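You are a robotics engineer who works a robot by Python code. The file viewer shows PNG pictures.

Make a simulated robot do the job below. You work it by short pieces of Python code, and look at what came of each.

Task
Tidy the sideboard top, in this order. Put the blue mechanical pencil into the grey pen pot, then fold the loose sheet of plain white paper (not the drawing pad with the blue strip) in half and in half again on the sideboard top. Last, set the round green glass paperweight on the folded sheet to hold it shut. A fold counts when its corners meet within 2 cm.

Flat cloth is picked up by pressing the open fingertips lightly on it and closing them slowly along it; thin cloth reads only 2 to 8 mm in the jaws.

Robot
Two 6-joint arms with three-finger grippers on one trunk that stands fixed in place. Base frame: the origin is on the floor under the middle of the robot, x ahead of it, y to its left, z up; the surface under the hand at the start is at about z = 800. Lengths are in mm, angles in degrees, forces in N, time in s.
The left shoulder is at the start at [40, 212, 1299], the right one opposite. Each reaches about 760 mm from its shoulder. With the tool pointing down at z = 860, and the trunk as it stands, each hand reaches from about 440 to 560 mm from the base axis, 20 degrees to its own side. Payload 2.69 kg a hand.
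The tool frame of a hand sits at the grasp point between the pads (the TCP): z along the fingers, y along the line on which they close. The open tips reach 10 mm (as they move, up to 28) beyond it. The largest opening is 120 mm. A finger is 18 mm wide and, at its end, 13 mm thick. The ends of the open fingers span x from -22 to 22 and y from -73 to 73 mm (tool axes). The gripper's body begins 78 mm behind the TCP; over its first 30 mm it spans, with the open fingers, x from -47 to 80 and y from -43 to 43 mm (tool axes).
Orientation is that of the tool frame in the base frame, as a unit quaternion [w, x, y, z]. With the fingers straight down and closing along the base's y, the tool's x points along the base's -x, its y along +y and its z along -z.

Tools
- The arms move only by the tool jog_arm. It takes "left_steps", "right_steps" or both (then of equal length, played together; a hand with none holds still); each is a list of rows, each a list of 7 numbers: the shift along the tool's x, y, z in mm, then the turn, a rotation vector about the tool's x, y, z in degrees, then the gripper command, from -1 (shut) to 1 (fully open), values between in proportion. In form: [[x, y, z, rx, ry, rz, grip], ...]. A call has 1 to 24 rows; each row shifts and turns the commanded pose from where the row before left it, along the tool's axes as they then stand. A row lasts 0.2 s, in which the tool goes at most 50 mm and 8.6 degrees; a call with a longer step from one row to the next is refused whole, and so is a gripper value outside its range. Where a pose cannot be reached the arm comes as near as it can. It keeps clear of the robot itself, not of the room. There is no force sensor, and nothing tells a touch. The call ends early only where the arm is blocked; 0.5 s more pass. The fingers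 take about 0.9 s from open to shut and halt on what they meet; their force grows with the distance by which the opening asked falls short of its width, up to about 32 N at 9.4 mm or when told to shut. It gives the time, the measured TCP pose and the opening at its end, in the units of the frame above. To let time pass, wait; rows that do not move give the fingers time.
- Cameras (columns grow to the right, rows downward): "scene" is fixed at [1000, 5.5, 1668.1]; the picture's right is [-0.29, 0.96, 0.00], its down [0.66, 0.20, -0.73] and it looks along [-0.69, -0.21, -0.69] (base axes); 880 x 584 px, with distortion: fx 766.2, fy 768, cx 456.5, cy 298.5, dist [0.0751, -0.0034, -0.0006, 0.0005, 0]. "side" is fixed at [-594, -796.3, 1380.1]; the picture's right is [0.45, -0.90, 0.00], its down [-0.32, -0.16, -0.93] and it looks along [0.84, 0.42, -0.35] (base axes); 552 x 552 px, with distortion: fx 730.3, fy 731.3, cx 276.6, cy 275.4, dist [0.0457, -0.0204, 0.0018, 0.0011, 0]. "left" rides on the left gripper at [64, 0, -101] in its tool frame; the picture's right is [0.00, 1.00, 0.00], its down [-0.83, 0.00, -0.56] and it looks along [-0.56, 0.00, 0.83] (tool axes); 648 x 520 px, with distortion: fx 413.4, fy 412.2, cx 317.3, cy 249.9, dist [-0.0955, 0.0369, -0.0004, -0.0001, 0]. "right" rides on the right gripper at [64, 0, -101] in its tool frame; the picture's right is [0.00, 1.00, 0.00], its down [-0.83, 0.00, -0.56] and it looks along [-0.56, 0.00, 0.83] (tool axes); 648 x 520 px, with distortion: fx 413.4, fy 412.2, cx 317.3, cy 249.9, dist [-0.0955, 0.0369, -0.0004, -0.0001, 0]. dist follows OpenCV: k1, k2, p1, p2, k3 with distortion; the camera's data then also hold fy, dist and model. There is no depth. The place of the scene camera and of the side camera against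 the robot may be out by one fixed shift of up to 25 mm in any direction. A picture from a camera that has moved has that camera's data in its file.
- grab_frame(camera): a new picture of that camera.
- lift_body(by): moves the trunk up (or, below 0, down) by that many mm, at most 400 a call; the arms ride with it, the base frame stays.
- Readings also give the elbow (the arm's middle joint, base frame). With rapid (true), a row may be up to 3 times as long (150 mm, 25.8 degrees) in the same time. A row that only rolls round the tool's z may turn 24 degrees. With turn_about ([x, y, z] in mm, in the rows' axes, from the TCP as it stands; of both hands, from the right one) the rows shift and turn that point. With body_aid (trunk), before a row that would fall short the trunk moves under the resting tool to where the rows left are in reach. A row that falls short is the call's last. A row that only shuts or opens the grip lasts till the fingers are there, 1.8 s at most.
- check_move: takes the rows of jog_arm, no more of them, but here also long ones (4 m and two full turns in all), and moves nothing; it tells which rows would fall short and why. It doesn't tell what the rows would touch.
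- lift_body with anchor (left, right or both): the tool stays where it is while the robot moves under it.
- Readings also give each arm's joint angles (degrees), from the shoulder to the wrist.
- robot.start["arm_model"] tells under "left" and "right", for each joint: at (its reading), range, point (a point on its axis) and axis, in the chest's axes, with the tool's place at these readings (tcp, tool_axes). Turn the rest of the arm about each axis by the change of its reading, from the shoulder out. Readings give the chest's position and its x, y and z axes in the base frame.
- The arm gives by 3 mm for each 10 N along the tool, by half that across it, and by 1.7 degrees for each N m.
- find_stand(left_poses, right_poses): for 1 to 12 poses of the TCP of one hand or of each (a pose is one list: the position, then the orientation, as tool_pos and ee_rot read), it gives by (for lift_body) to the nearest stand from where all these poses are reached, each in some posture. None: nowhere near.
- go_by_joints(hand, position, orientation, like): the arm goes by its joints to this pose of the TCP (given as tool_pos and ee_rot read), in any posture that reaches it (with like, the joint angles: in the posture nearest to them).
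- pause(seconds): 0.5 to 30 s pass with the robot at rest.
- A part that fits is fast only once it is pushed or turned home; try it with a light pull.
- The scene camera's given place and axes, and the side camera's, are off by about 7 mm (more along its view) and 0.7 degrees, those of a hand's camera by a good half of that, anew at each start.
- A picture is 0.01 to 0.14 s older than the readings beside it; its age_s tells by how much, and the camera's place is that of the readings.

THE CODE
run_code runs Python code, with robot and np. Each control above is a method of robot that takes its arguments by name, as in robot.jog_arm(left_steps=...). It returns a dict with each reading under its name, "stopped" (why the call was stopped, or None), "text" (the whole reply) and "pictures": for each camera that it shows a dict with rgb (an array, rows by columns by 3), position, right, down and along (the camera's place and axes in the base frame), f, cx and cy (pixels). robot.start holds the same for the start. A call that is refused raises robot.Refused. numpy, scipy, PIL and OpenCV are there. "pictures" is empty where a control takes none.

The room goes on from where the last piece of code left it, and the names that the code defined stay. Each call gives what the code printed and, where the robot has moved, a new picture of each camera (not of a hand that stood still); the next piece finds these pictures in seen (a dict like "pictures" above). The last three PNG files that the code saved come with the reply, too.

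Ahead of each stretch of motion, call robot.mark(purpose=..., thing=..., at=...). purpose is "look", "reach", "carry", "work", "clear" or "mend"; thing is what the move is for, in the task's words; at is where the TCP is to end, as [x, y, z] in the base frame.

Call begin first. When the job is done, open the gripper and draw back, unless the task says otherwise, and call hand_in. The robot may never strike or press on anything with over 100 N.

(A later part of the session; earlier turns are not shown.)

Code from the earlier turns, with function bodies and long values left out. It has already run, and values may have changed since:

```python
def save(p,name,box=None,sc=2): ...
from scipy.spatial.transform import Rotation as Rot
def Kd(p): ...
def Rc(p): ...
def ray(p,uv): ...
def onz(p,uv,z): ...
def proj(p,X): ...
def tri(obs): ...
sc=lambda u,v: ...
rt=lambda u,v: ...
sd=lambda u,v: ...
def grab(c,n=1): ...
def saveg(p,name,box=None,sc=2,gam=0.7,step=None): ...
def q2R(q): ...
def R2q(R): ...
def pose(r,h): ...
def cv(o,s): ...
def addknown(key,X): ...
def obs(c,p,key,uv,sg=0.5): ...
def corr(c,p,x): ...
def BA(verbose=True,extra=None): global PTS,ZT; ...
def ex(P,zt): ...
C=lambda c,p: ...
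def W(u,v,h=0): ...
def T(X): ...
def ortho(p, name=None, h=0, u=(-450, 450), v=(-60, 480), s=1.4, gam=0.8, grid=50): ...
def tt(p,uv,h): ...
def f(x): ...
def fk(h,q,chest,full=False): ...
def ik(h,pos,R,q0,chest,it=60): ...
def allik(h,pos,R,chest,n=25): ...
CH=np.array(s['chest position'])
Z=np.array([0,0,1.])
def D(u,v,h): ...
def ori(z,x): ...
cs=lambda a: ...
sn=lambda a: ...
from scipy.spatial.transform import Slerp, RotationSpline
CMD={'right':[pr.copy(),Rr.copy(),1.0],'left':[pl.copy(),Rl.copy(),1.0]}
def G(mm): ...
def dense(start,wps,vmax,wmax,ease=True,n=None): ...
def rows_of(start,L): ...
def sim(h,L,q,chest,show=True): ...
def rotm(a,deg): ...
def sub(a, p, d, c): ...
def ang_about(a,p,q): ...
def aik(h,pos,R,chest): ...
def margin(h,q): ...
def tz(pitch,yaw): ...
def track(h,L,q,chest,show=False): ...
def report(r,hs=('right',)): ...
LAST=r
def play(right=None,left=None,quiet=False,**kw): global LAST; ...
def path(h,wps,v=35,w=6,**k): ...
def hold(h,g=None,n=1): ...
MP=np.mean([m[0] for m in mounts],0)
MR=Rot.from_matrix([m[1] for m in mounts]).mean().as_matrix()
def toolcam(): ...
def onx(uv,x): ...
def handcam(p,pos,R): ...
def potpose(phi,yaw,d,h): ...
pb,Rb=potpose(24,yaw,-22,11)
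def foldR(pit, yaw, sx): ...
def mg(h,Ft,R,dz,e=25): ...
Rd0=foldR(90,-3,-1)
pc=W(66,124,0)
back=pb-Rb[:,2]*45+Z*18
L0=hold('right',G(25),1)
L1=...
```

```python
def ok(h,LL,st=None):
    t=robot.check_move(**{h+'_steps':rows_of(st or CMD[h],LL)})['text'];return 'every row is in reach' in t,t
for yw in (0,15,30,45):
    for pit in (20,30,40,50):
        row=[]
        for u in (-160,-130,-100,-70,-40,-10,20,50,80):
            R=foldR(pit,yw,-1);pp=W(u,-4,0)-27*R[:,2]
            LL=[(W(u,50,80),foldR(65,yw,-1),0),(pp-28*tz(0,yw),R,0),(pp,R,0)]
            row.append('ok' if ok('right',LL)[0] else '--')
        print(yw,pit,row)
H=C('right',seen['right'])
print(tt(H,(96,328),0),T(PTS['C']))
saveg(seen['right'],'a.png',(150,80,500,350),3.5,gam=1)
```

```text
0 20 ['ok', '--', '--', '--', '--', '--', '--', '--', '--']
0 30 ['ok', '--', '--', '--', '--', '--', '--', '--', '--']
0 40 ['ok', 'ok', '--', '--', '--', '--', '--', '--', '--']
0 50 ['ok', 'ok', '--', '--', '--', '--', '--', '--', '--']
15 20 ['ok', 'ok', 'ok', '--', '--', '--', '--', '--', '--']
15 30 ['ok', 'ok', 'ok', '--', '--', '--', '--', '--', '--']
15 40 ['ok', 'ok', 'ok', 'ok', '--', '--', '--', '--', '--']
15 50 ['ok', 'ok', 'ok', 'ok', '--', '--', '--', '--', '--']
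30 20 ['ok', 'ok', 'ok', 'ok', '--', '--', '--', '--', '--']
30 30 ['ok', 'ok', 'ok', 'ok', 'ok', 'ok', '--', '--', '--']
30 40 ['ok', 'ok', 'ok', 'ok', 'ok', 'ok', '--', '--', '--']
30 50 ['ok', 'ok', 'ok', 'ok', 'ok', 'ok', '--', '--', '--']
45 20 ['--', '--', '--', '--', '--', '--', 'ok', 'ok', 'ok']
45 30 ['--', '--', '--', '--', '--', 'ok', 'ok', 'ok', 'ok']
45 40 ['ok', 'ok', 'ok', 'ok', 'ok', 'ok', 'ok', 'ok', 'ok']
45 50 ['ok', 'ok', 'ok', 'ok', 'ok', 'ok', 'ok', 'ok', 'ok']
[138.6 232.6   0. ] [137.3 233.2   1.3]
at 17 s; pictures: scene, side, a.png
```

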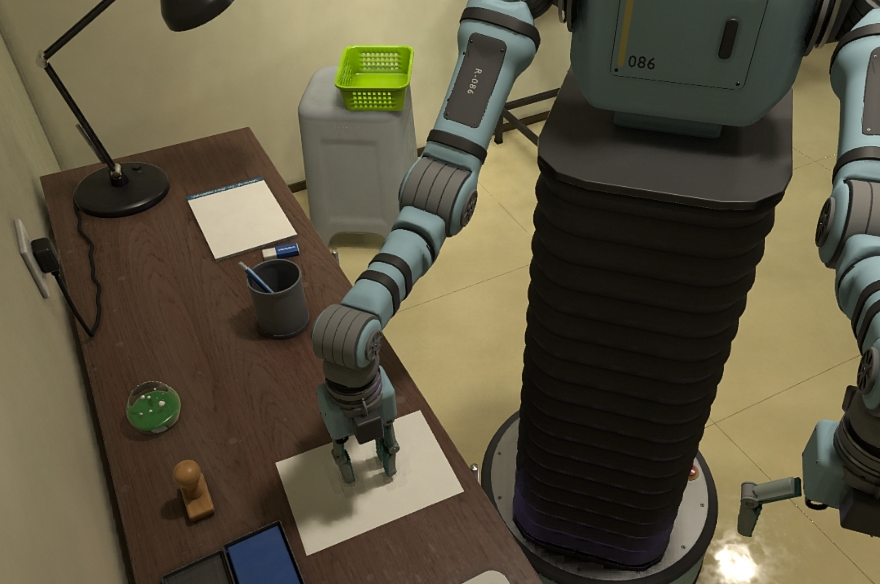

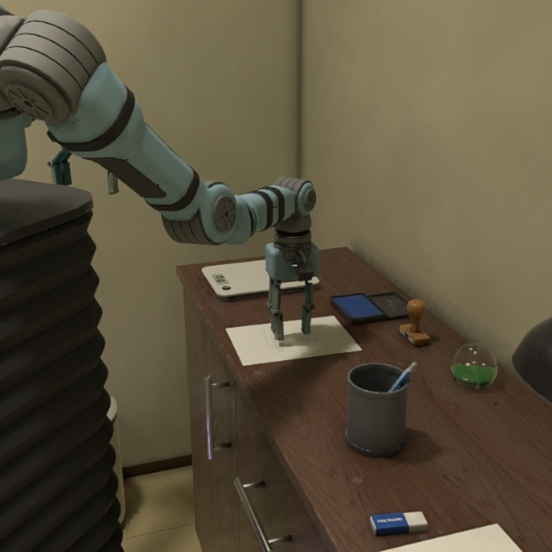

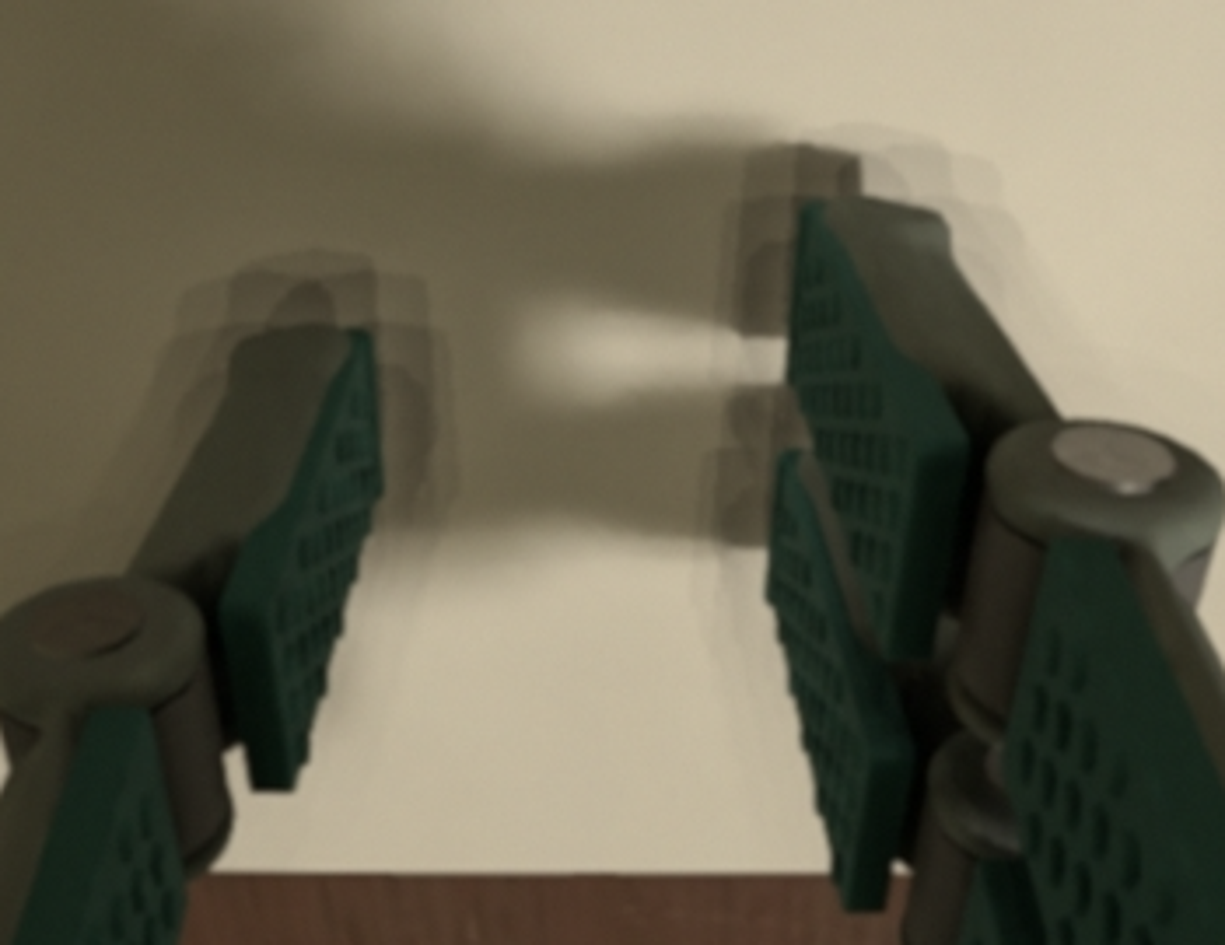

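```python
R=foldR(28,25,-1);pp=W(-60,-12.5,0)-27*R[:,2]
print(ok('right',[(W(-27,66,50),foldR(90,25,-1),0),(W(-70,-20,80),foldR(55,25,-1),0),(pp-30*tz(0,25),R,0),(pp,R,0)]))
def true_tcp(h='right'):
    c=grab(h);Rm=MR.T@Rc(c);Rt=Rm.T;return T(c['position']-Rt@MP)
print('before',true_tcp(),T(fk('right',LAST['right_joint angles'],np.array(LAST['chest position']))[0]))
robot.mark(purpose='reach',thing='sheet of white paper',at=(pc+Z*26.5).tolist())
r=play(path('right',[(pc+Z*26.5,None)],n=3))
print('after',true_tcp(),T(fk('right',LAST['right_joint angles'],np.array(LAST['chest position']))[0]))
```

```text
(True, 'every row is in reach')
before [ 65.5 121.5  43.3] [ 65.4 123.8  42.8]
right t 18.4 uvh [ 65.4 124.   31.1] err(uvh) [-0.6 -0.   4.6] rot err [ 0.  -0.1 -0. ] gap 39.6 q [40.3, 9.0, 0.0, 44.6, 7.0, -85.3, -48.5] stopped None
after [ 66.2 121.8  32. ] [ 66.2 122.8  32. ]
at 18 s; pictures: scene, right, side
```

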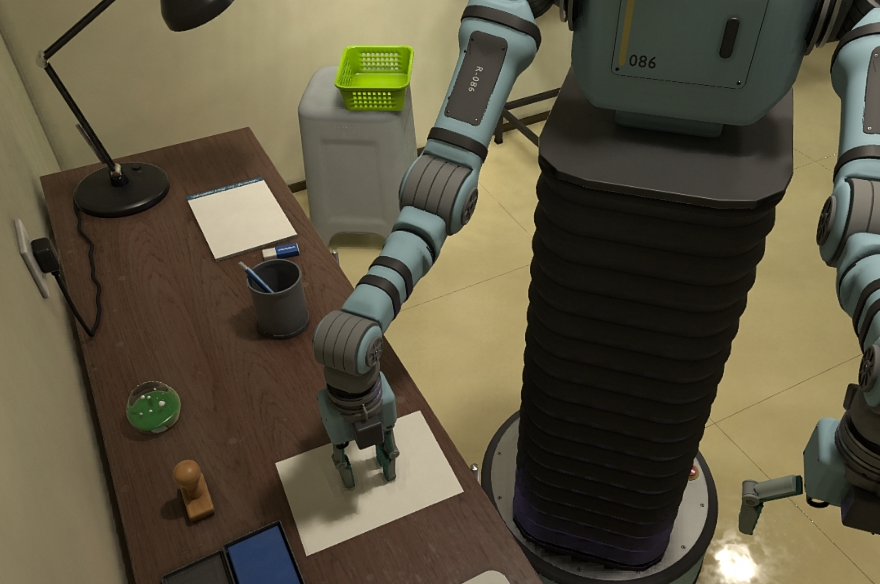

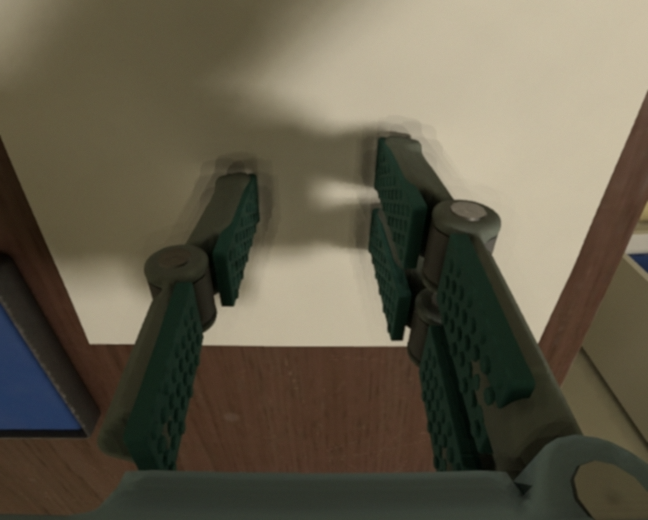

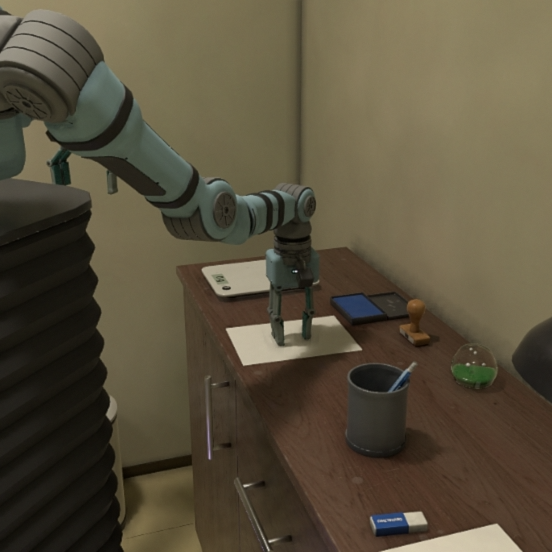

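```python
Rd1=foldR(90,25.1,-1)
L=[(pc+Z*29.5,Rd0,G(40))]
L+=dense(L[-1],[(W(-26.8,65.8,29.5),Rd1)],15,4)
robot.mark(purpose='work',thing='sheet of white paper',at=L[-1][0].tolist())
r=play(L)
ortho(C('scene',grab('scene')),'a.png',u=(-250,250),v=(-100,300),s=2.2)
```

```text
right t 20.8 uvh [-24.4  66.6  31.6] err(uvh) [2.4 0.8 2.1] rot err [ 0.1 -0.3 -0. ] gap 39.6 q [14.2, 17.0, 0.0, 85.8, 16.7, -99.8, -71.3] stopped None
at 21 s; pictures: scene, right, side, a.png
```

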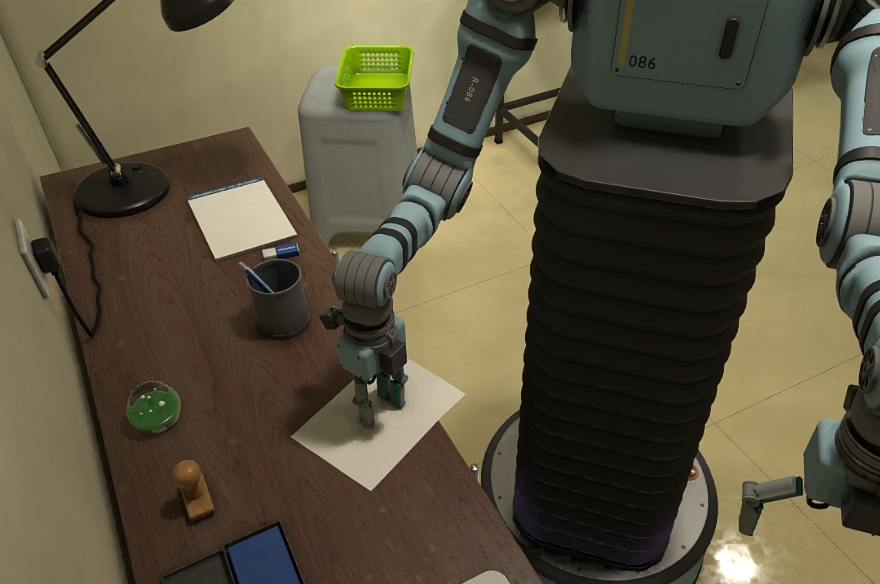

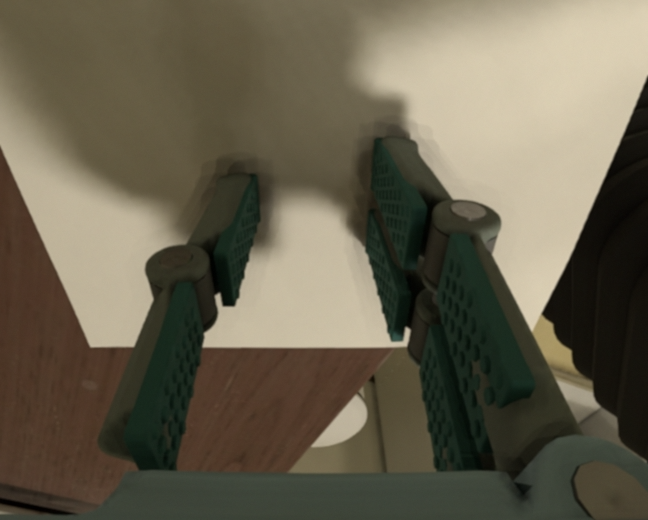

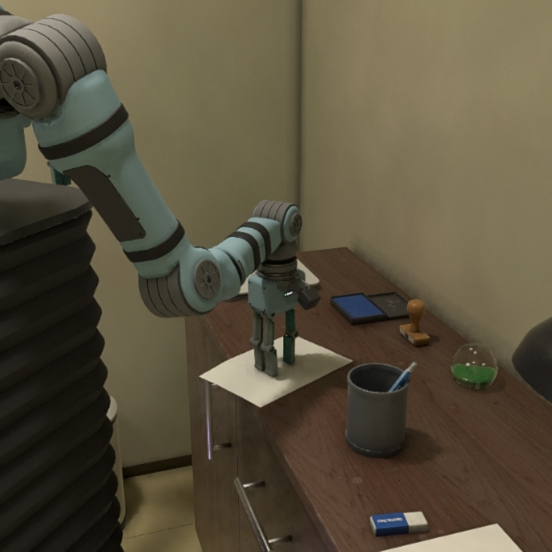

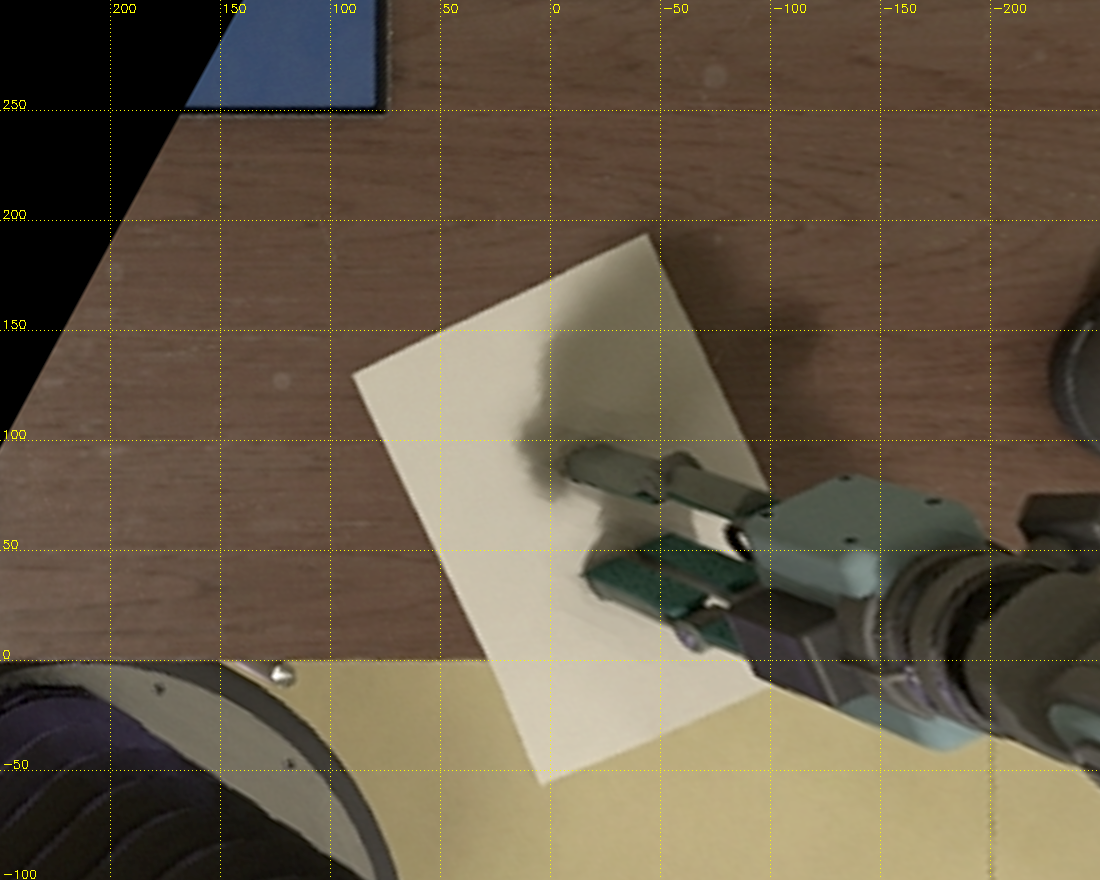

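```python
def fixed():
    return C('scene',grab('scene')),C('side',grab('side'))
Sc,Sd=fixed()
saveg(Sc,'a.png',(280,340,480,500),6,step=20,gam=.9)
saveg(Sd,'b.png',(190,320,370,420),7,step=20,gam=.9)
```

```text
at 21 s; pictures: a.png, b.png
```

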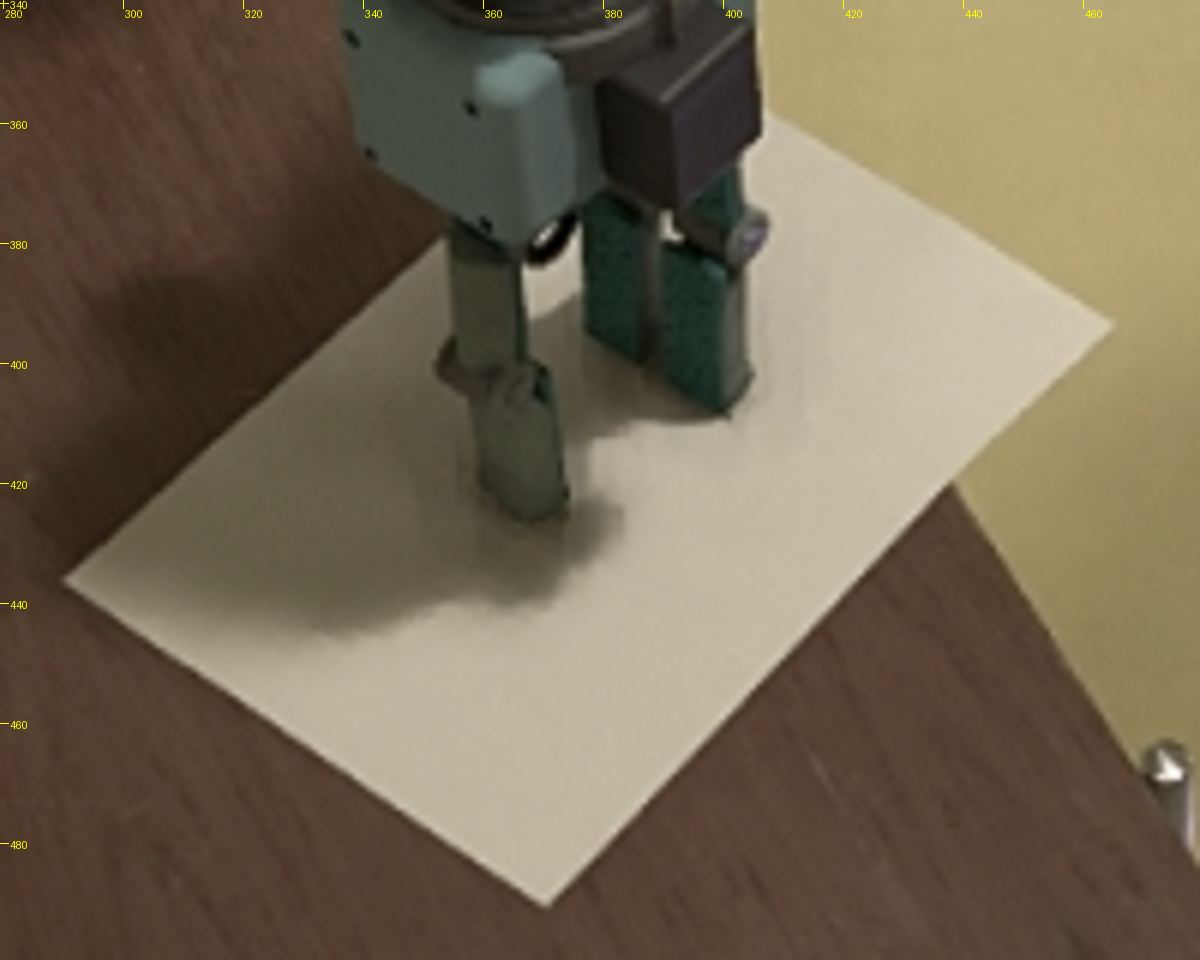

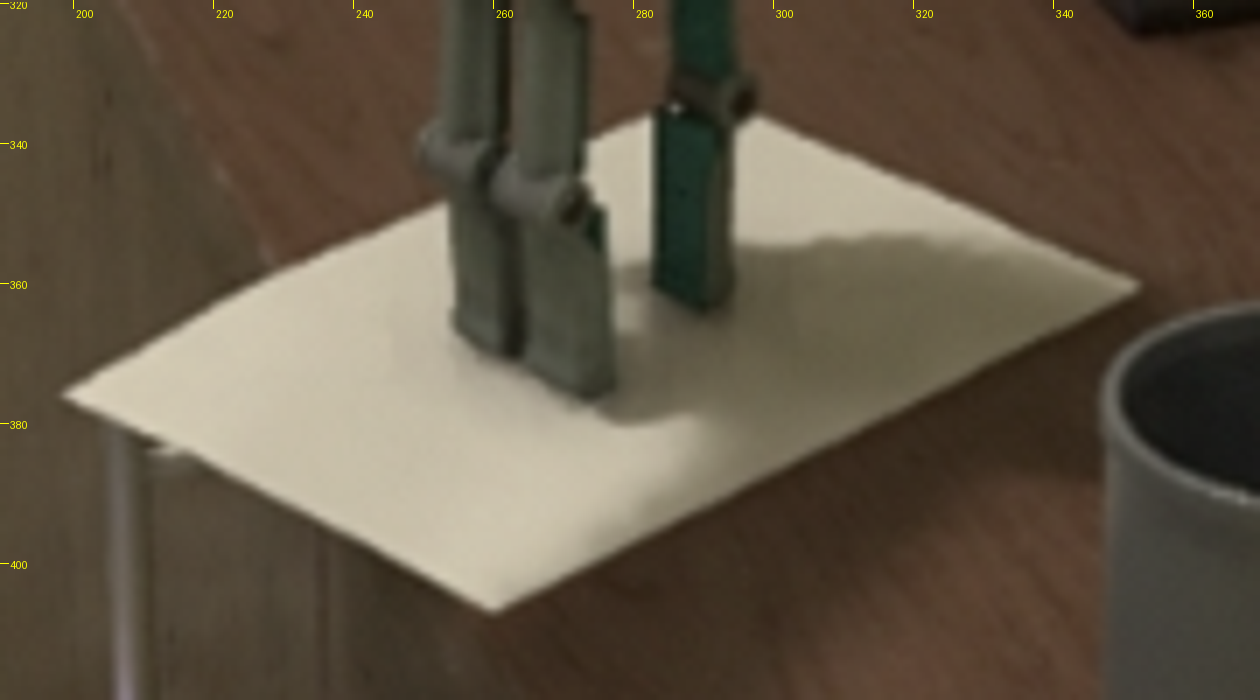

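```python
fa=cv((280,340),6);fb=cv((190,320),7)
B_=T(tri([(Sc,fa(1115,325)),(Sd,fb(61,396))])[0]);D_=T(tri([(Sc,fa(62,580)),(Sd,fb(1141,287))])[0])
A_=tt(Sd,fb(494,613),1.5);C_=tt(Sc,fa(547,909),1.5);print(A_,B_,C_,D_)
M=(A_+B_)/2;hd=(C_+D_-A_-B_);yw=np.degrees(np.arctan2(hd[0],hd[1]));print(M,yw)
Rp=foldR(28,yw,-1);hv=tz(0,yw)
Ft=W(M[0],M[1],3)+hv*19;print(T(Ft))
pp=Ft-23*Rp[:,2]
L=path('right',[(CMD['right'][0]+Z*18,None),(pp-hv*10+Z*55,foldR(52,yw,-1)),(pp-hv*30+Z*22,foldR(32,yw,-1)),(pp-hv*22+Z*3,Rp),(pp,Rp)],v=24,w=7)
print(np.array([np.r_[T(p+R@np.array([0,20,28])),(p+R@np.array([0,20,28])-W(*M))@hv,T(p+R@np.array([0,33,26]))[2]] for p,R,g in L]))
print(ok('right',L))
```

```text
[-134.5    4.     1.5] [  0.4 -59.8  -6.1] [ 91.7 130.    1.5] [-42.7 194.1   1.2]
[-67.1 -27.9  -2.3] 25.73930462768755
[-58.8 -10.8   3. ]
[[-35.3  47.7  14.5  81.9  16.5]
 [-35.8  46.3  23.   80.4  23.9]
 [-40.7  34.7  27.1  67.9  26.5]
 [-48.6  15.9  30.2  47.5  28.2]
 [-57.6  -5.2  32.4  24.5  28.9]
 [-65.7 -24.1  33.8   4.   28.9]
 [-70.9 -35.9  34.4  -8.9  28.2]
 [-73.3 -40.9  31.1 -14.4  23.6]
 [-75.  -44.5  20.7 -18.4  12. ]
 [-75.2 -44.9   7.1 -18.8  -2.6]
 [-71.5 -37.1 -12.5 -10.2 -23. ]
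 [-65.6 -25.  -16.5   3.3 -27. ]
 [-61.  -15.3 -17.   14.  -27.5]]
(True, 'every row is in reach')
at 21 s; pictures: scene, side
```

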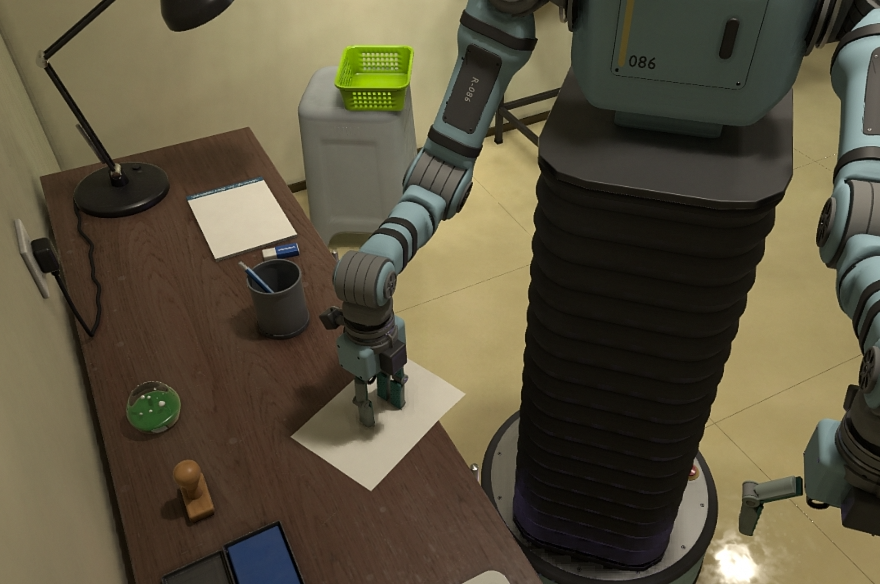

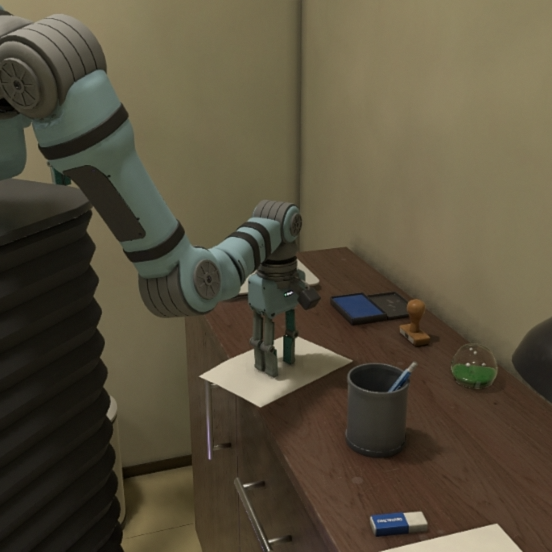

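```python
Ft=W(M[0],M[1],4)+hv*17;pp=Ft-23*Rp[:,2]
L=path('right',[(CMD['right'][0]+Z*18,None),(pp-hv*8+Z*53,foldR(52,yw,-1)),(pp-hv*28+Z*21,foldR(32,yw,-1)),(pp-hv*20+Z*2,Rp),(pp,Rp)],v=24,w=7)
robot.mark(purpose='reach',thing='sheet of white paper',at=pp.tolist())
r=play(L)
```

```text
right t 24.0 uvh [-68.5 -31.2  16.2] err(uvh) [ 0.  -0.3  1.4] rot err [-0.1  0.1  0.1] gap 39.6 q [-36.0, -0.7, 0.0, 100.0, -79.7, -17.1, -2.3] stopped None
at 24 s; pictures: scene, right, side
```

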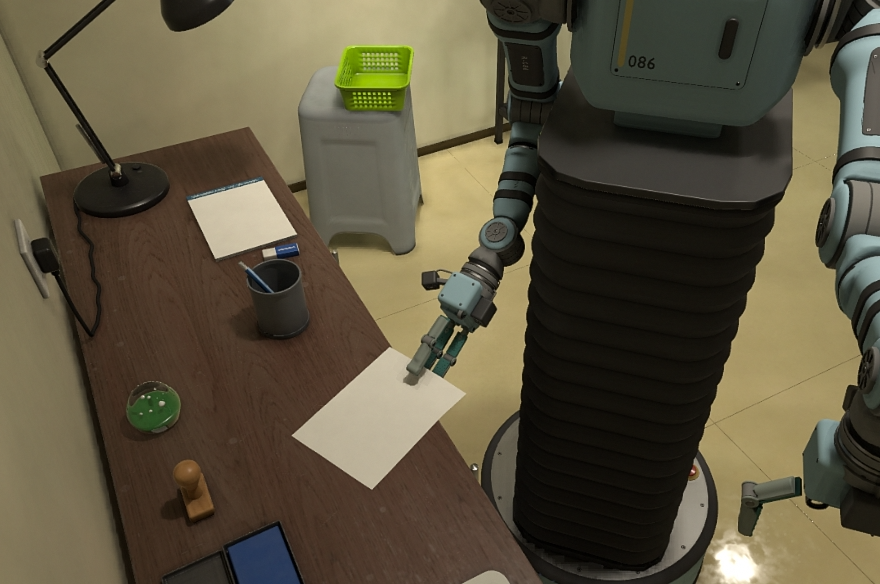

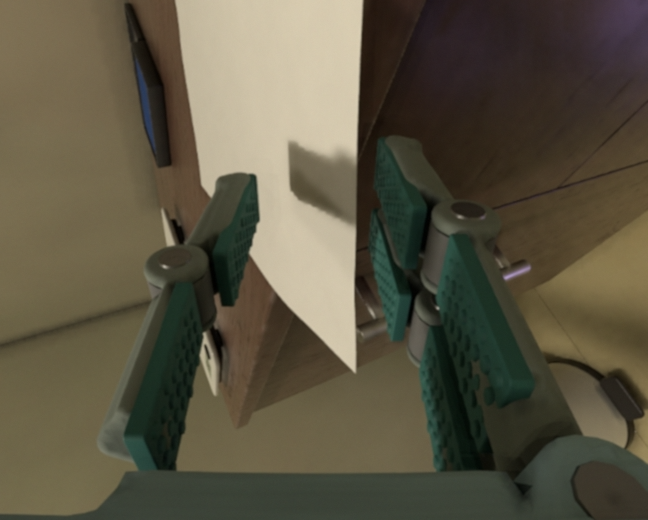

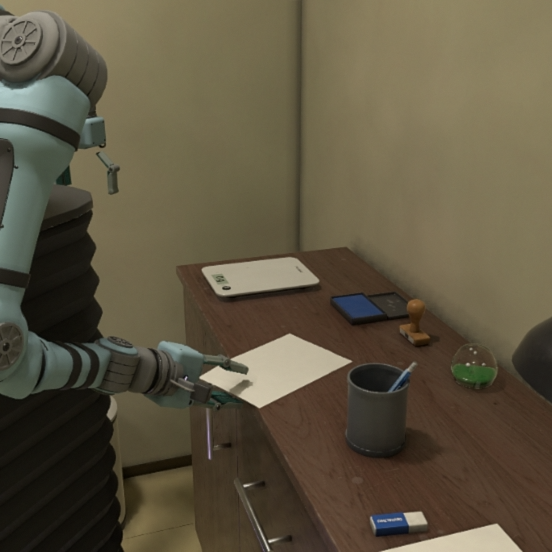

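```python
robot.mark(purpose='reach',thing='sheet of white paper',at=pp.tolist())
r=play([(pp,Rp,G(27)),(pp,Rp,G(14)),(pp,Rp,G(4)),(pp,Rp,-1)])
from scipy.optimize import minimize
def shape(tipx,tiph,pit,Lf=193,ell=48,pinx=None,th0=None,N=40,pins=None):
    # x: fold direction (toward the free edge). returns nodes, horizontal/normal force at the far end (in units of w*mm)
    ds=Lf/N;a0=-np.radians(pit);B=ell**3
    if th0 is None: th0=np.linspace(a0,0,N)
    k=30.
    def E(th,ret=False):
        c,s_=np.cos(th),np.sin(th);x=tipx+ds*np.cumsum(c);y=tiph+ds*np.cumsum(s_)
        d=np.diff(np.r_[a0,th]);wt=np.ones(N);wt[0]=2
        pen=np.minimum(y-1.5,0)
        e=.5*B/ds*(wt*d*d).sum()+ds*y.sum()+.5*k*ds*(pen**2).sum()
        fy=ds+k*ds*pen;fx=np.zeros(N)
        if pinx is not None: e+=.5*200*(x[-1]-pinx)**2;fx[-1]=200*(x[-1]-pinx)
        Fy=np.cumsum(fy[::-1])[::-1];Fx=np.cumsum(fx[::-1])[::-1]
        g=B/ds*(wt*d-np.r_[d[1:],0])+ds*(c*Fy-s_*Fx)
        if ret: return np.r_[tipx,x],np.r_[tiph,y],fx[-1],-(k*ds*pen).sum(),th,d*wt/ds
        return e,g
    so=minimize(E,th0,jac=True,method='L-BFGS-B',options=dict(maxiter=5000,maxfun=20000,ftol=1e-14,gtol=1e-6))
    return E(so.x,True)
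for ell in (40,55):
    print('ell',ell);th=None
    for pit,hh in ((28,4),(45,40),(70,70),(90,90),(90,110),(105,100),(120,90),(135,80),(150,70),(150,40)):
        x,y,fx,n,th,k=shape(0,hh,pit,ell=ell,th0=th);print(' free',pit,hh,'edge at',round(x[-1]),'flat len',round((y<2.5).sum()*193/40),'minR',round(1/np.abs(k).max()))
    th=None
    for pit,dx,hh in ((90,140,90),(105,115,95),(120,90,90),(135,65,78),(145,45,60),(150,28,40),(150,18,22),(150,15,12)):
        x,y,fx,n,th,k=shape(-dx,hh,pit,ell=ell,th0=th,pinx=0);print(' pinned',pit,dx,hh,'mu',round(fx/n,2),'flat len',round((y<2.5).sum()*193/40),'minR',round(1/np.abs(k).max()),'back',round(x.min()),'top',round(y.max()))
```

```text
right t 30.4 uvh [-68.9 -31.5  16. ] err(uvh) [-0.4 -0.6  1.2] rot err [-0.2 -0.   0.1] gap 1.1 q [-36.0, -0.7, 0.0, 99.9, -80.1, -17.1, -1.9] stopped None
ell 40
 free 28 4 edge at 193 flat len 193 minR 20
 free 45 40 edge at 181 flat len 121 minR 74
 free 70 70 edge at 158 flat len 96 minR 60
 free 90 90 edge at 134 flat len 82 minR 55
 free 90 110 edge at 116 flat len 63 minR 56
 free 105 100 edge at 119 flat len 72 minR 54
 free 120 90 edge at 120 flat len 82 minR 44
 free 135 80 edge at 121 flat len 92 minR 33
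 free 150 70 edge at 121 flat len 106 minR 27
 free 150 40 edge at 151 flat len 145 minR 19
 pinned 90 140 90 mu -0.23 flat len 72 minR 68 back -140 top 90
 pinned 105 115 95 mu 0.14 flat len 82 minR 44 back -121 top 95
 pinned 120 90 90 mu 0.24 flat len 87 minR 30 back -113 top 90
 pinned 135 65 78 mu 0.21 flat len 92 minR 23 back -109 top 78
 pinned 145 45 60 mu 0.14 flat len 92 minR 18 back -106 top 60
 pinned 150 28 40 mu 0.06 flat len 92 minR 15 back -101 top 40
 pinned 150 18 22 mu -0.03 flat len 87 minR 14 back -96 top 33
 pinned 150 15 12 mu -0.08 flat len 82 minR 13 back -93 top 31
ell 55
 free 28 4 edge at 193 flat len 193 minR 22
 free 45 40 edge at 182 flat len 111 minR 101
 free 70 70 edge at 161 flat len 87 minR 80
 free 90 90 edge at 140 flat len 72 minR 72
 free 90 110 edge at 124 flat len 48 minR 75
 free 105 100 edge at 124 flat len 63 minR 68
 free 120 90 edge at 122 flat len 77 minR 52
 free 135 80 edge at 121 flat len 87 minR 40
 free 150 70 edge at 119 flat len 101 minR 34
 free 150 40 edge at 150 flat len 145 minR 18
 pinned 90 140 90 mu -0.02 flat len 72 minR 73 back -140 top 90
 pinned 105 115 95 mu 0.31 flat len 77 minR 47 back -121 top 95
 pinned 120 90 90 mu 0.33 flat len 87 minR 33 back -114 top 90
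 pinned 135 65 78 mu 0.24 flat len 87 minR 25 back -109 top 78
 pinned 145 45 60 mu 0.13 flat len 92 minR 20 back -105 top 60
 pinned 150 28 40 mu -0.0 flat len 87 minR 17 back -100 top 40
 pinned 150 18 22 mu -0.12 flat len 82 minR 15 back -95 top 35
 pinned 150 15 12 mu -0.19 flat len 82 minR 14 back -92 top 33
at 30 s; pictures: scene, right, side
```

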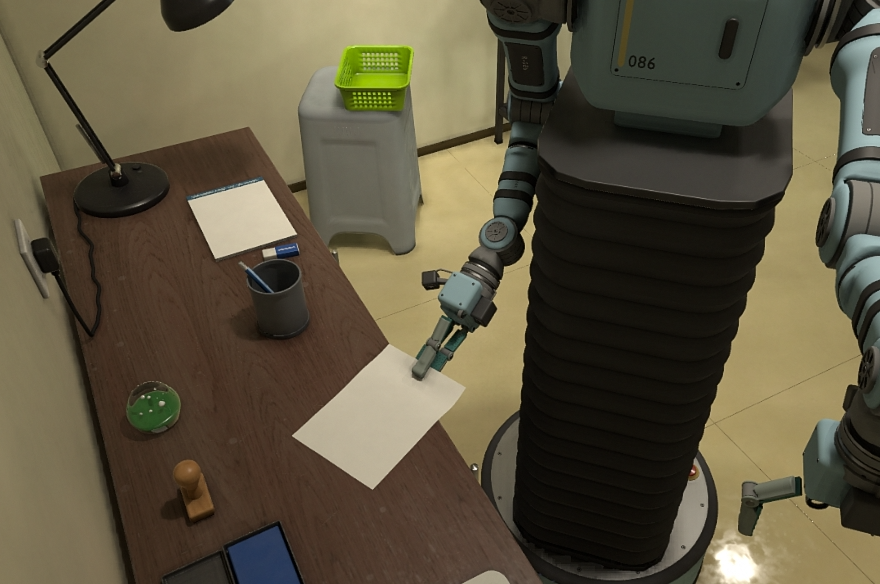

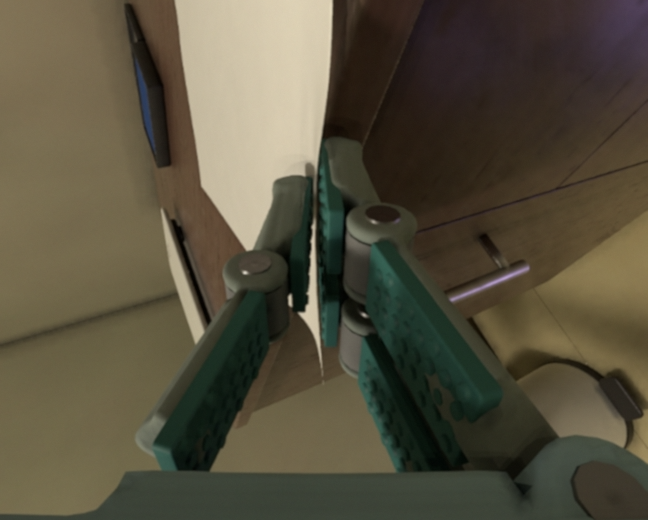

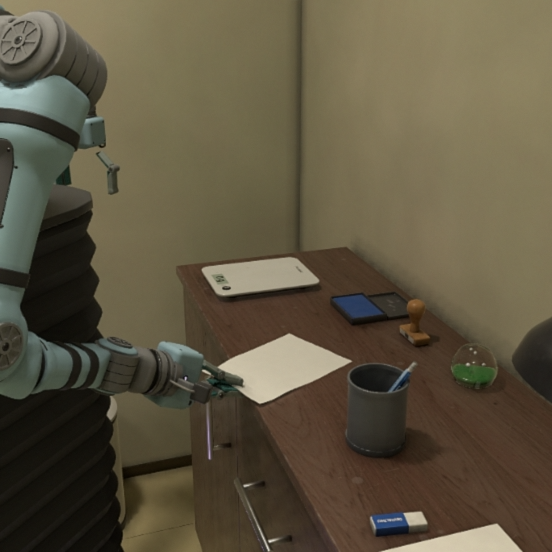

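```python
EC=23.
def tp(u,v,h,pit,yaw,sx=-1,e=EC):
    R=foldR(pit,yaw,sx);return (W(u,v,h)-e*R[:,2],R)
L=path('right',[tp(-50,3,48,50,21),tp(15,8,88,76,-4),tp(105,15,100,92,-40),tp(168,55,100,100,-72),tp(200,77,100,105,-90)],v=22,w=6.5)
q2,o=track('right',L,LAST['right_joint angles'],CH,True);print(len(L),ok('right',L[:24]))
ue=80
FP=[(120,95,98),(135,70,86),(146,48,64),(150,30,42),(150,15,11)]
L2=dense(L[-1],[tp(ue+dx,77,hh,pit,-90) for pit,dx,hh in FP],15,5)
for dz in (0,-100,-150,-200):
    q3,o=track('right',L2,q2,CH+Z*dz);print(dz,len(L2),q3,o[:,7].min(),o[1:,8].max(),T(fk('right',q3,CH+Z*dz,True)[2][2][0]))
print(ok('right',L[2::3]+L[-1:]+L2[1::2]+L2[-1:]))
```

```text
0 [-68. -27.  23.] [-36.  -1.   0. 106. -57. -20. -25.] m 22 d 24 elbow [-299. -349.  248.]
1 [-65. -21.  39.] [-35.   0.   0. 114. -32. -32. -48.] m 23 d 24 elbow [-299. -343.  245.]
2 [-61. -15.  53.] [-32.   1.   0. 121. -22. -47. -57.] m 23 d 14 elbow [-292. -330.  238.]
3 [-56. -11.  65.] [-28.   2.   0. 126. -16. -61. -61.] m 18 d 15 elbow [-280. -311.  228.]
4 [-48.  -8.  75.] [-22.   1.   0. 127. -15. -73. -61.] m 17 d 12 elbow [-258. -297.  219.]
5 [-37.  -5.  85.] [-16.  -1.   0. 128. -16. -84. -60.] m 16 d 11 elbow [-230. -281.  211.]
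6 [-24.  -3.  94.] [ -9.  -2.   0. 126. -17. -94. -58.] m 18 d 10 elbow [-199. -263.  207.]
7 [-10.  -1. 101.] [  -3.   -4.    0.  123.  -17. -102.  -56.] m 13 d 8 elbow [-169. -243.  207.]
8 [  5.   1. 107.] [   4.   -4.    0.  119.  -17. -109.  -52.] m 6 d 7 elbow [-144. -222.  210.]
9 [ 19.   3. 111.] [   9.   -4.    0.  114.  -16. -114.  -47.] m 1 d 5 elbow [-125. -203.  216.]
10 [ 33.   5. 114.] NONE
11 [ 48.   7. 117.] NONE
12 [ 62.   8. 119.] NONE
13 [ 77.  10. 121.] NONE
14 [ 92.  13. 123.] NONE
15 [105.  16. 123.] NONE
16 [117.  21. 123.] NONE
17 [129.  28. 123.] [  33.   -3.    0.   81.    3. -113.   10.] m 2 d 57 elbow [ -53. -121.  271.]
18 [140.  37. 123.] [  35.   -2.    0.   77.    5. -110.   17.] m 5 d 6 elbow [ -49. -113.  277.]
19 [151.  46. 123.] [  38.   -2.    0.   73.    6. -107.   23.] m 8 d 6 elbow [ -45. -105.  285.]
20 [162.  55. 123.] [  39.   -1.    0.   69.    8. -104.   29.] m 11 d 6 elbow [-42. -98. 292.]
21 [173.  62. 123.] [  41.   -1.    0.   66.    9. -100.   35.] m 15 d 6 elbow [-39. -94. 296.]
22 [183.  69. 122.] [ 42.  -1.   0.  64.   9. -97.  41.] m 18 d 6 elbow [-37. -92. 300.]
23 [190.  74. 122.] [ 42.  -1.   0.  62.   9. -95.  45.] m 20 d 4 elbow [-35. -90. 303.]
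24 [194.  77. 122.] [ 43.  -1.   0.  61.  10. -93.  47.] m 22 d 2 elbow [-34. -89. 304.]
25 (False, 'right hand would fall short: row 12, 13, 14, 16 (row 12: joint 5 at its end (1 is at the shoulder); short by 15.0 mm and 6.0 degrees; another posture of the arm reaches the last pose; with body_aid the robot looks for a place from which the rows are in reach)')
0 15 [  9.   22.6   0.   58.8  90.6 -52.3  -2.7] 21.850914836714225 8.60868257030478 [-223.5 -110.8  237.3]
-100 15 [  2.7  31.1   0.   88.3  81.5 -53.7  27.2] 4.047456582083754 8.075783290678658 [-272.3 -104.6  150.9]
-150 15 [  2.7  36.3   0.   98.3  79.6 -55.   39.3] -99.0 29.580845289789323 [-288.3  -89.5  115.6]
-200 15 [  4.5  41.9   0.  106.1  79.2 -56.6  50.2] -99.0 39.62193098566914 [-300.1  -69.8   84.9]
(False, 'right hand would fall short: row 4, 5, 6 (row 4: joint 5 at its end (1 is at the shoulder); short by 11.0 mm and 5.0 degrees; another posture of the arm reaches the last pose; with body_aid the robot looks for a place from which the rows are in reach)')
at 33 s; pictures: scene, side
```

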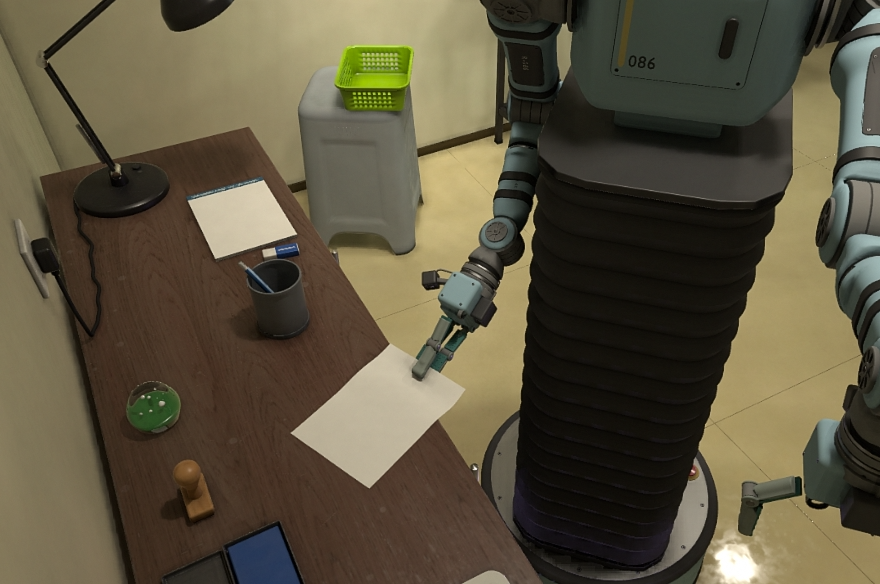

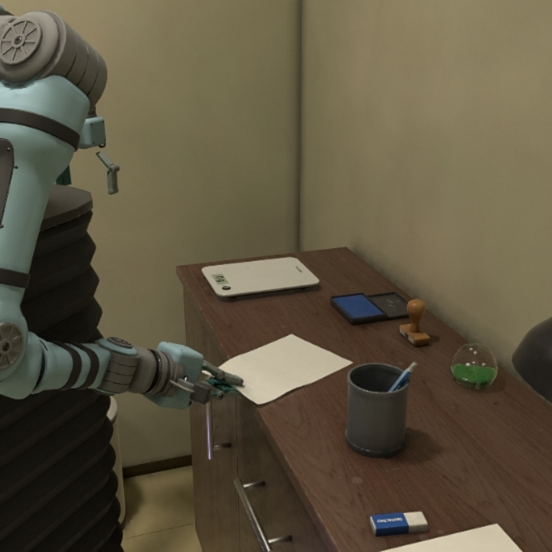

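```python
L=path('right',[tp(-50,6,42,46,22),tp(15,18,68,66,2),tp(105,25,80,82,-38),tp(168,56,94,97,-72),tp(200,77,100,105,-90)],v=22,w=7)
q2,o=track('right',L,LAST['right_joint angles'],CH);print(len(L),o[:,7].min(),o[:,8].max());good=ok('right',L[:24]);print(good)
if good[0]:
    robot.mark(purpose='work',thing='sheet of white paper',at=L[-1][0].tolist())
    r=play(L)
```

```text
23 4.592521275372519 25.537147534415737
(False, "right hand would fall short: row 7, 8, 9, 10, 11, 12, 13, 14, 15, 16, 17, 18, 19, 20, 21, 22, 23 (row 7: the arm would meet the robot's body; short by 12.0 mm and 4.0 degrees; another posture of the arm reaches the last pose; with body_aid the robot looks for a place from which the rows are in reach)")
at 36 s; pictures: scene, side
```

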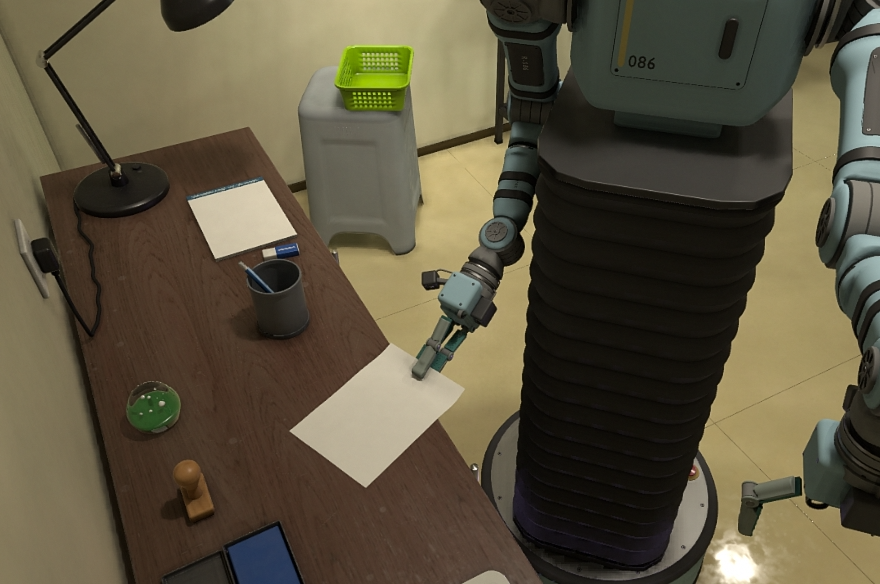

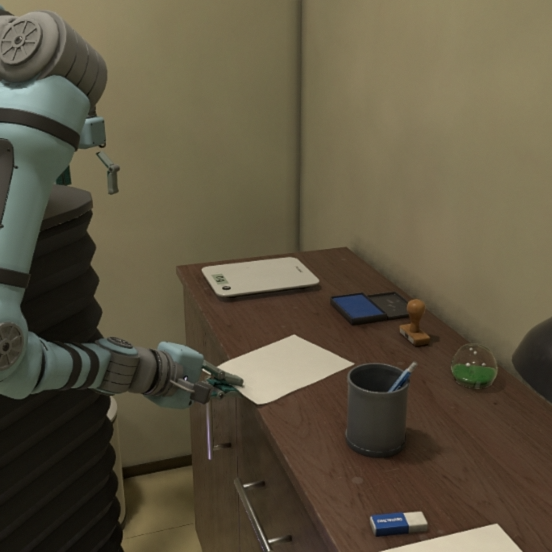

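```python
found=None
for (v1,v2,v3,p2,p3,h2,h3) in [(10,35,40,76,88,72,82),(10,35,45,80,90,66,78),(15,50,55,76,88,72,82),(15,50,55,80,92,66,78),(20,65,65,78,90,68,80)]:
    L=path('right',[tp(-50,v1,46,50,22),tp(15,v2,h2,p2,2),tp(105,v3,h3,p3,-38),tp(168,62,94,98,-72),tp(200,77,100,105,-90)],v=22,w=7)
    q2,o=track('right',L,LAST['right_joint angles'],CH);good=ok('right',L[:24]);print(len(L),o[:,7].min(),o[:,8].max(),good[1][:150])
    if good[0] and o[:,7].min()>2 and len(L)<=24: found=L;break
if found:
    robot.mark(purpose='work',thing='sheet of white paper',at=L[-1][0].tolist())
    r=play(L)
```

```text
24 3.1184421217473073 25.167179781992786 every row is in reach
right t 43.6 uvh [195.3  77.1 121.7] err(uvh) [ 1.3  0.1 -0.5] rot err [ 0. -0. -0.] gap 0.9 q [42.9, -1.1, 0.0, 60.6, 9.6, -92.6, 47.1] stopped None
at 44 s; pictures: scene, right, side
```

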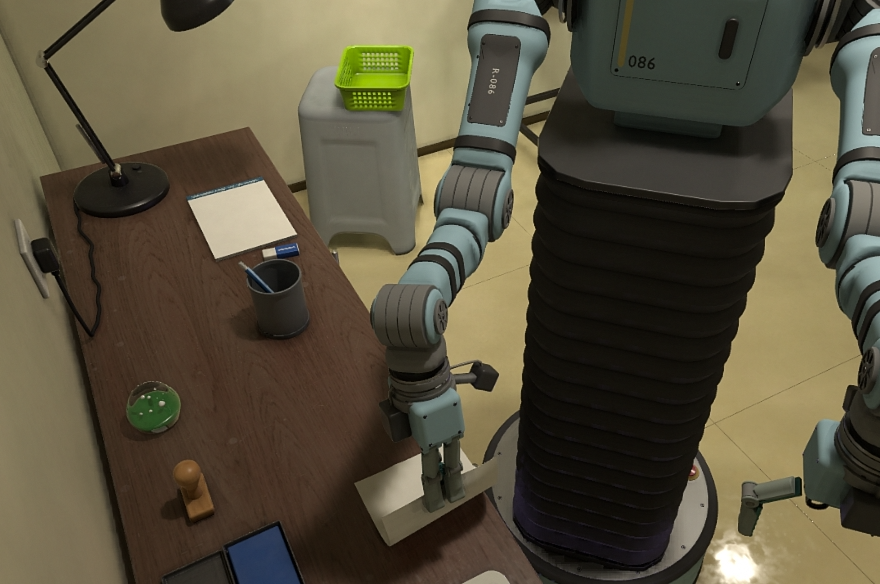

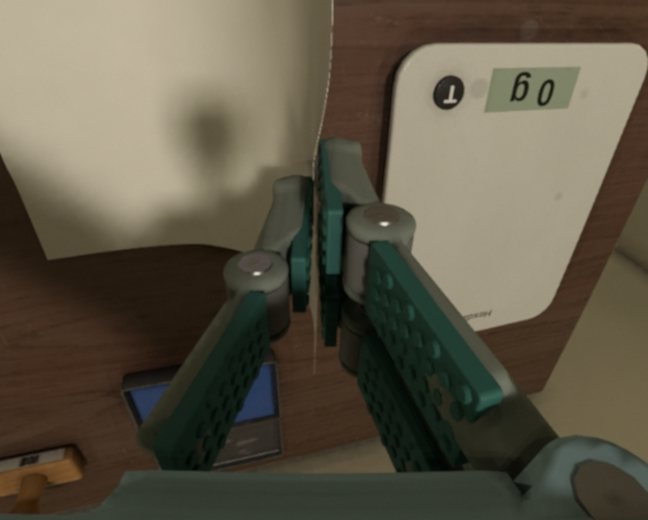

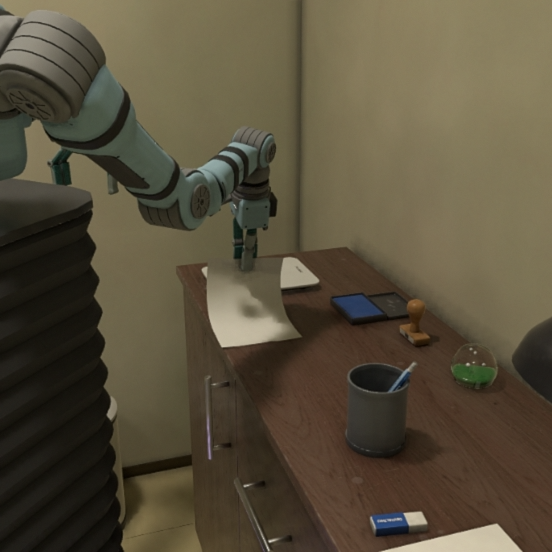

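```python
Sc,Sd,Hc=C('scene',seen['scene']),C('side',seen['side']),C('right',seen['right'])
print('D',tt(Sc,(354.3,483),1.5),tt(Sd,(301.5,337),1.5),tt(Hc,(49,260),1.5),'C',tt(Sd,(222,346.5),1.5))
print('A',T(tri([(Sc,(390,546)),(Hc,(315,373))])[0]),tri([(Sc,(390,546)),(Hc,(315,373)),(Sd,(282,258))])[1])
saveg(Sc,'a.png',(340,420,520,560),6,step=20,gam=.8)
saveg(Sd,'b.png',(190,240,320,360),8,step=20,gam=.8)
```

```text
D [ 70.2 144.3   1.5] [ 68.1 143.3   1.5] [ 71.4 145.9   1.5] C [77.2 -1.   1.5]
A [211.7 160.5  93.4] [12.6, 13.9, 3.7]
at 44 s; pictures: a.png, b.png
```

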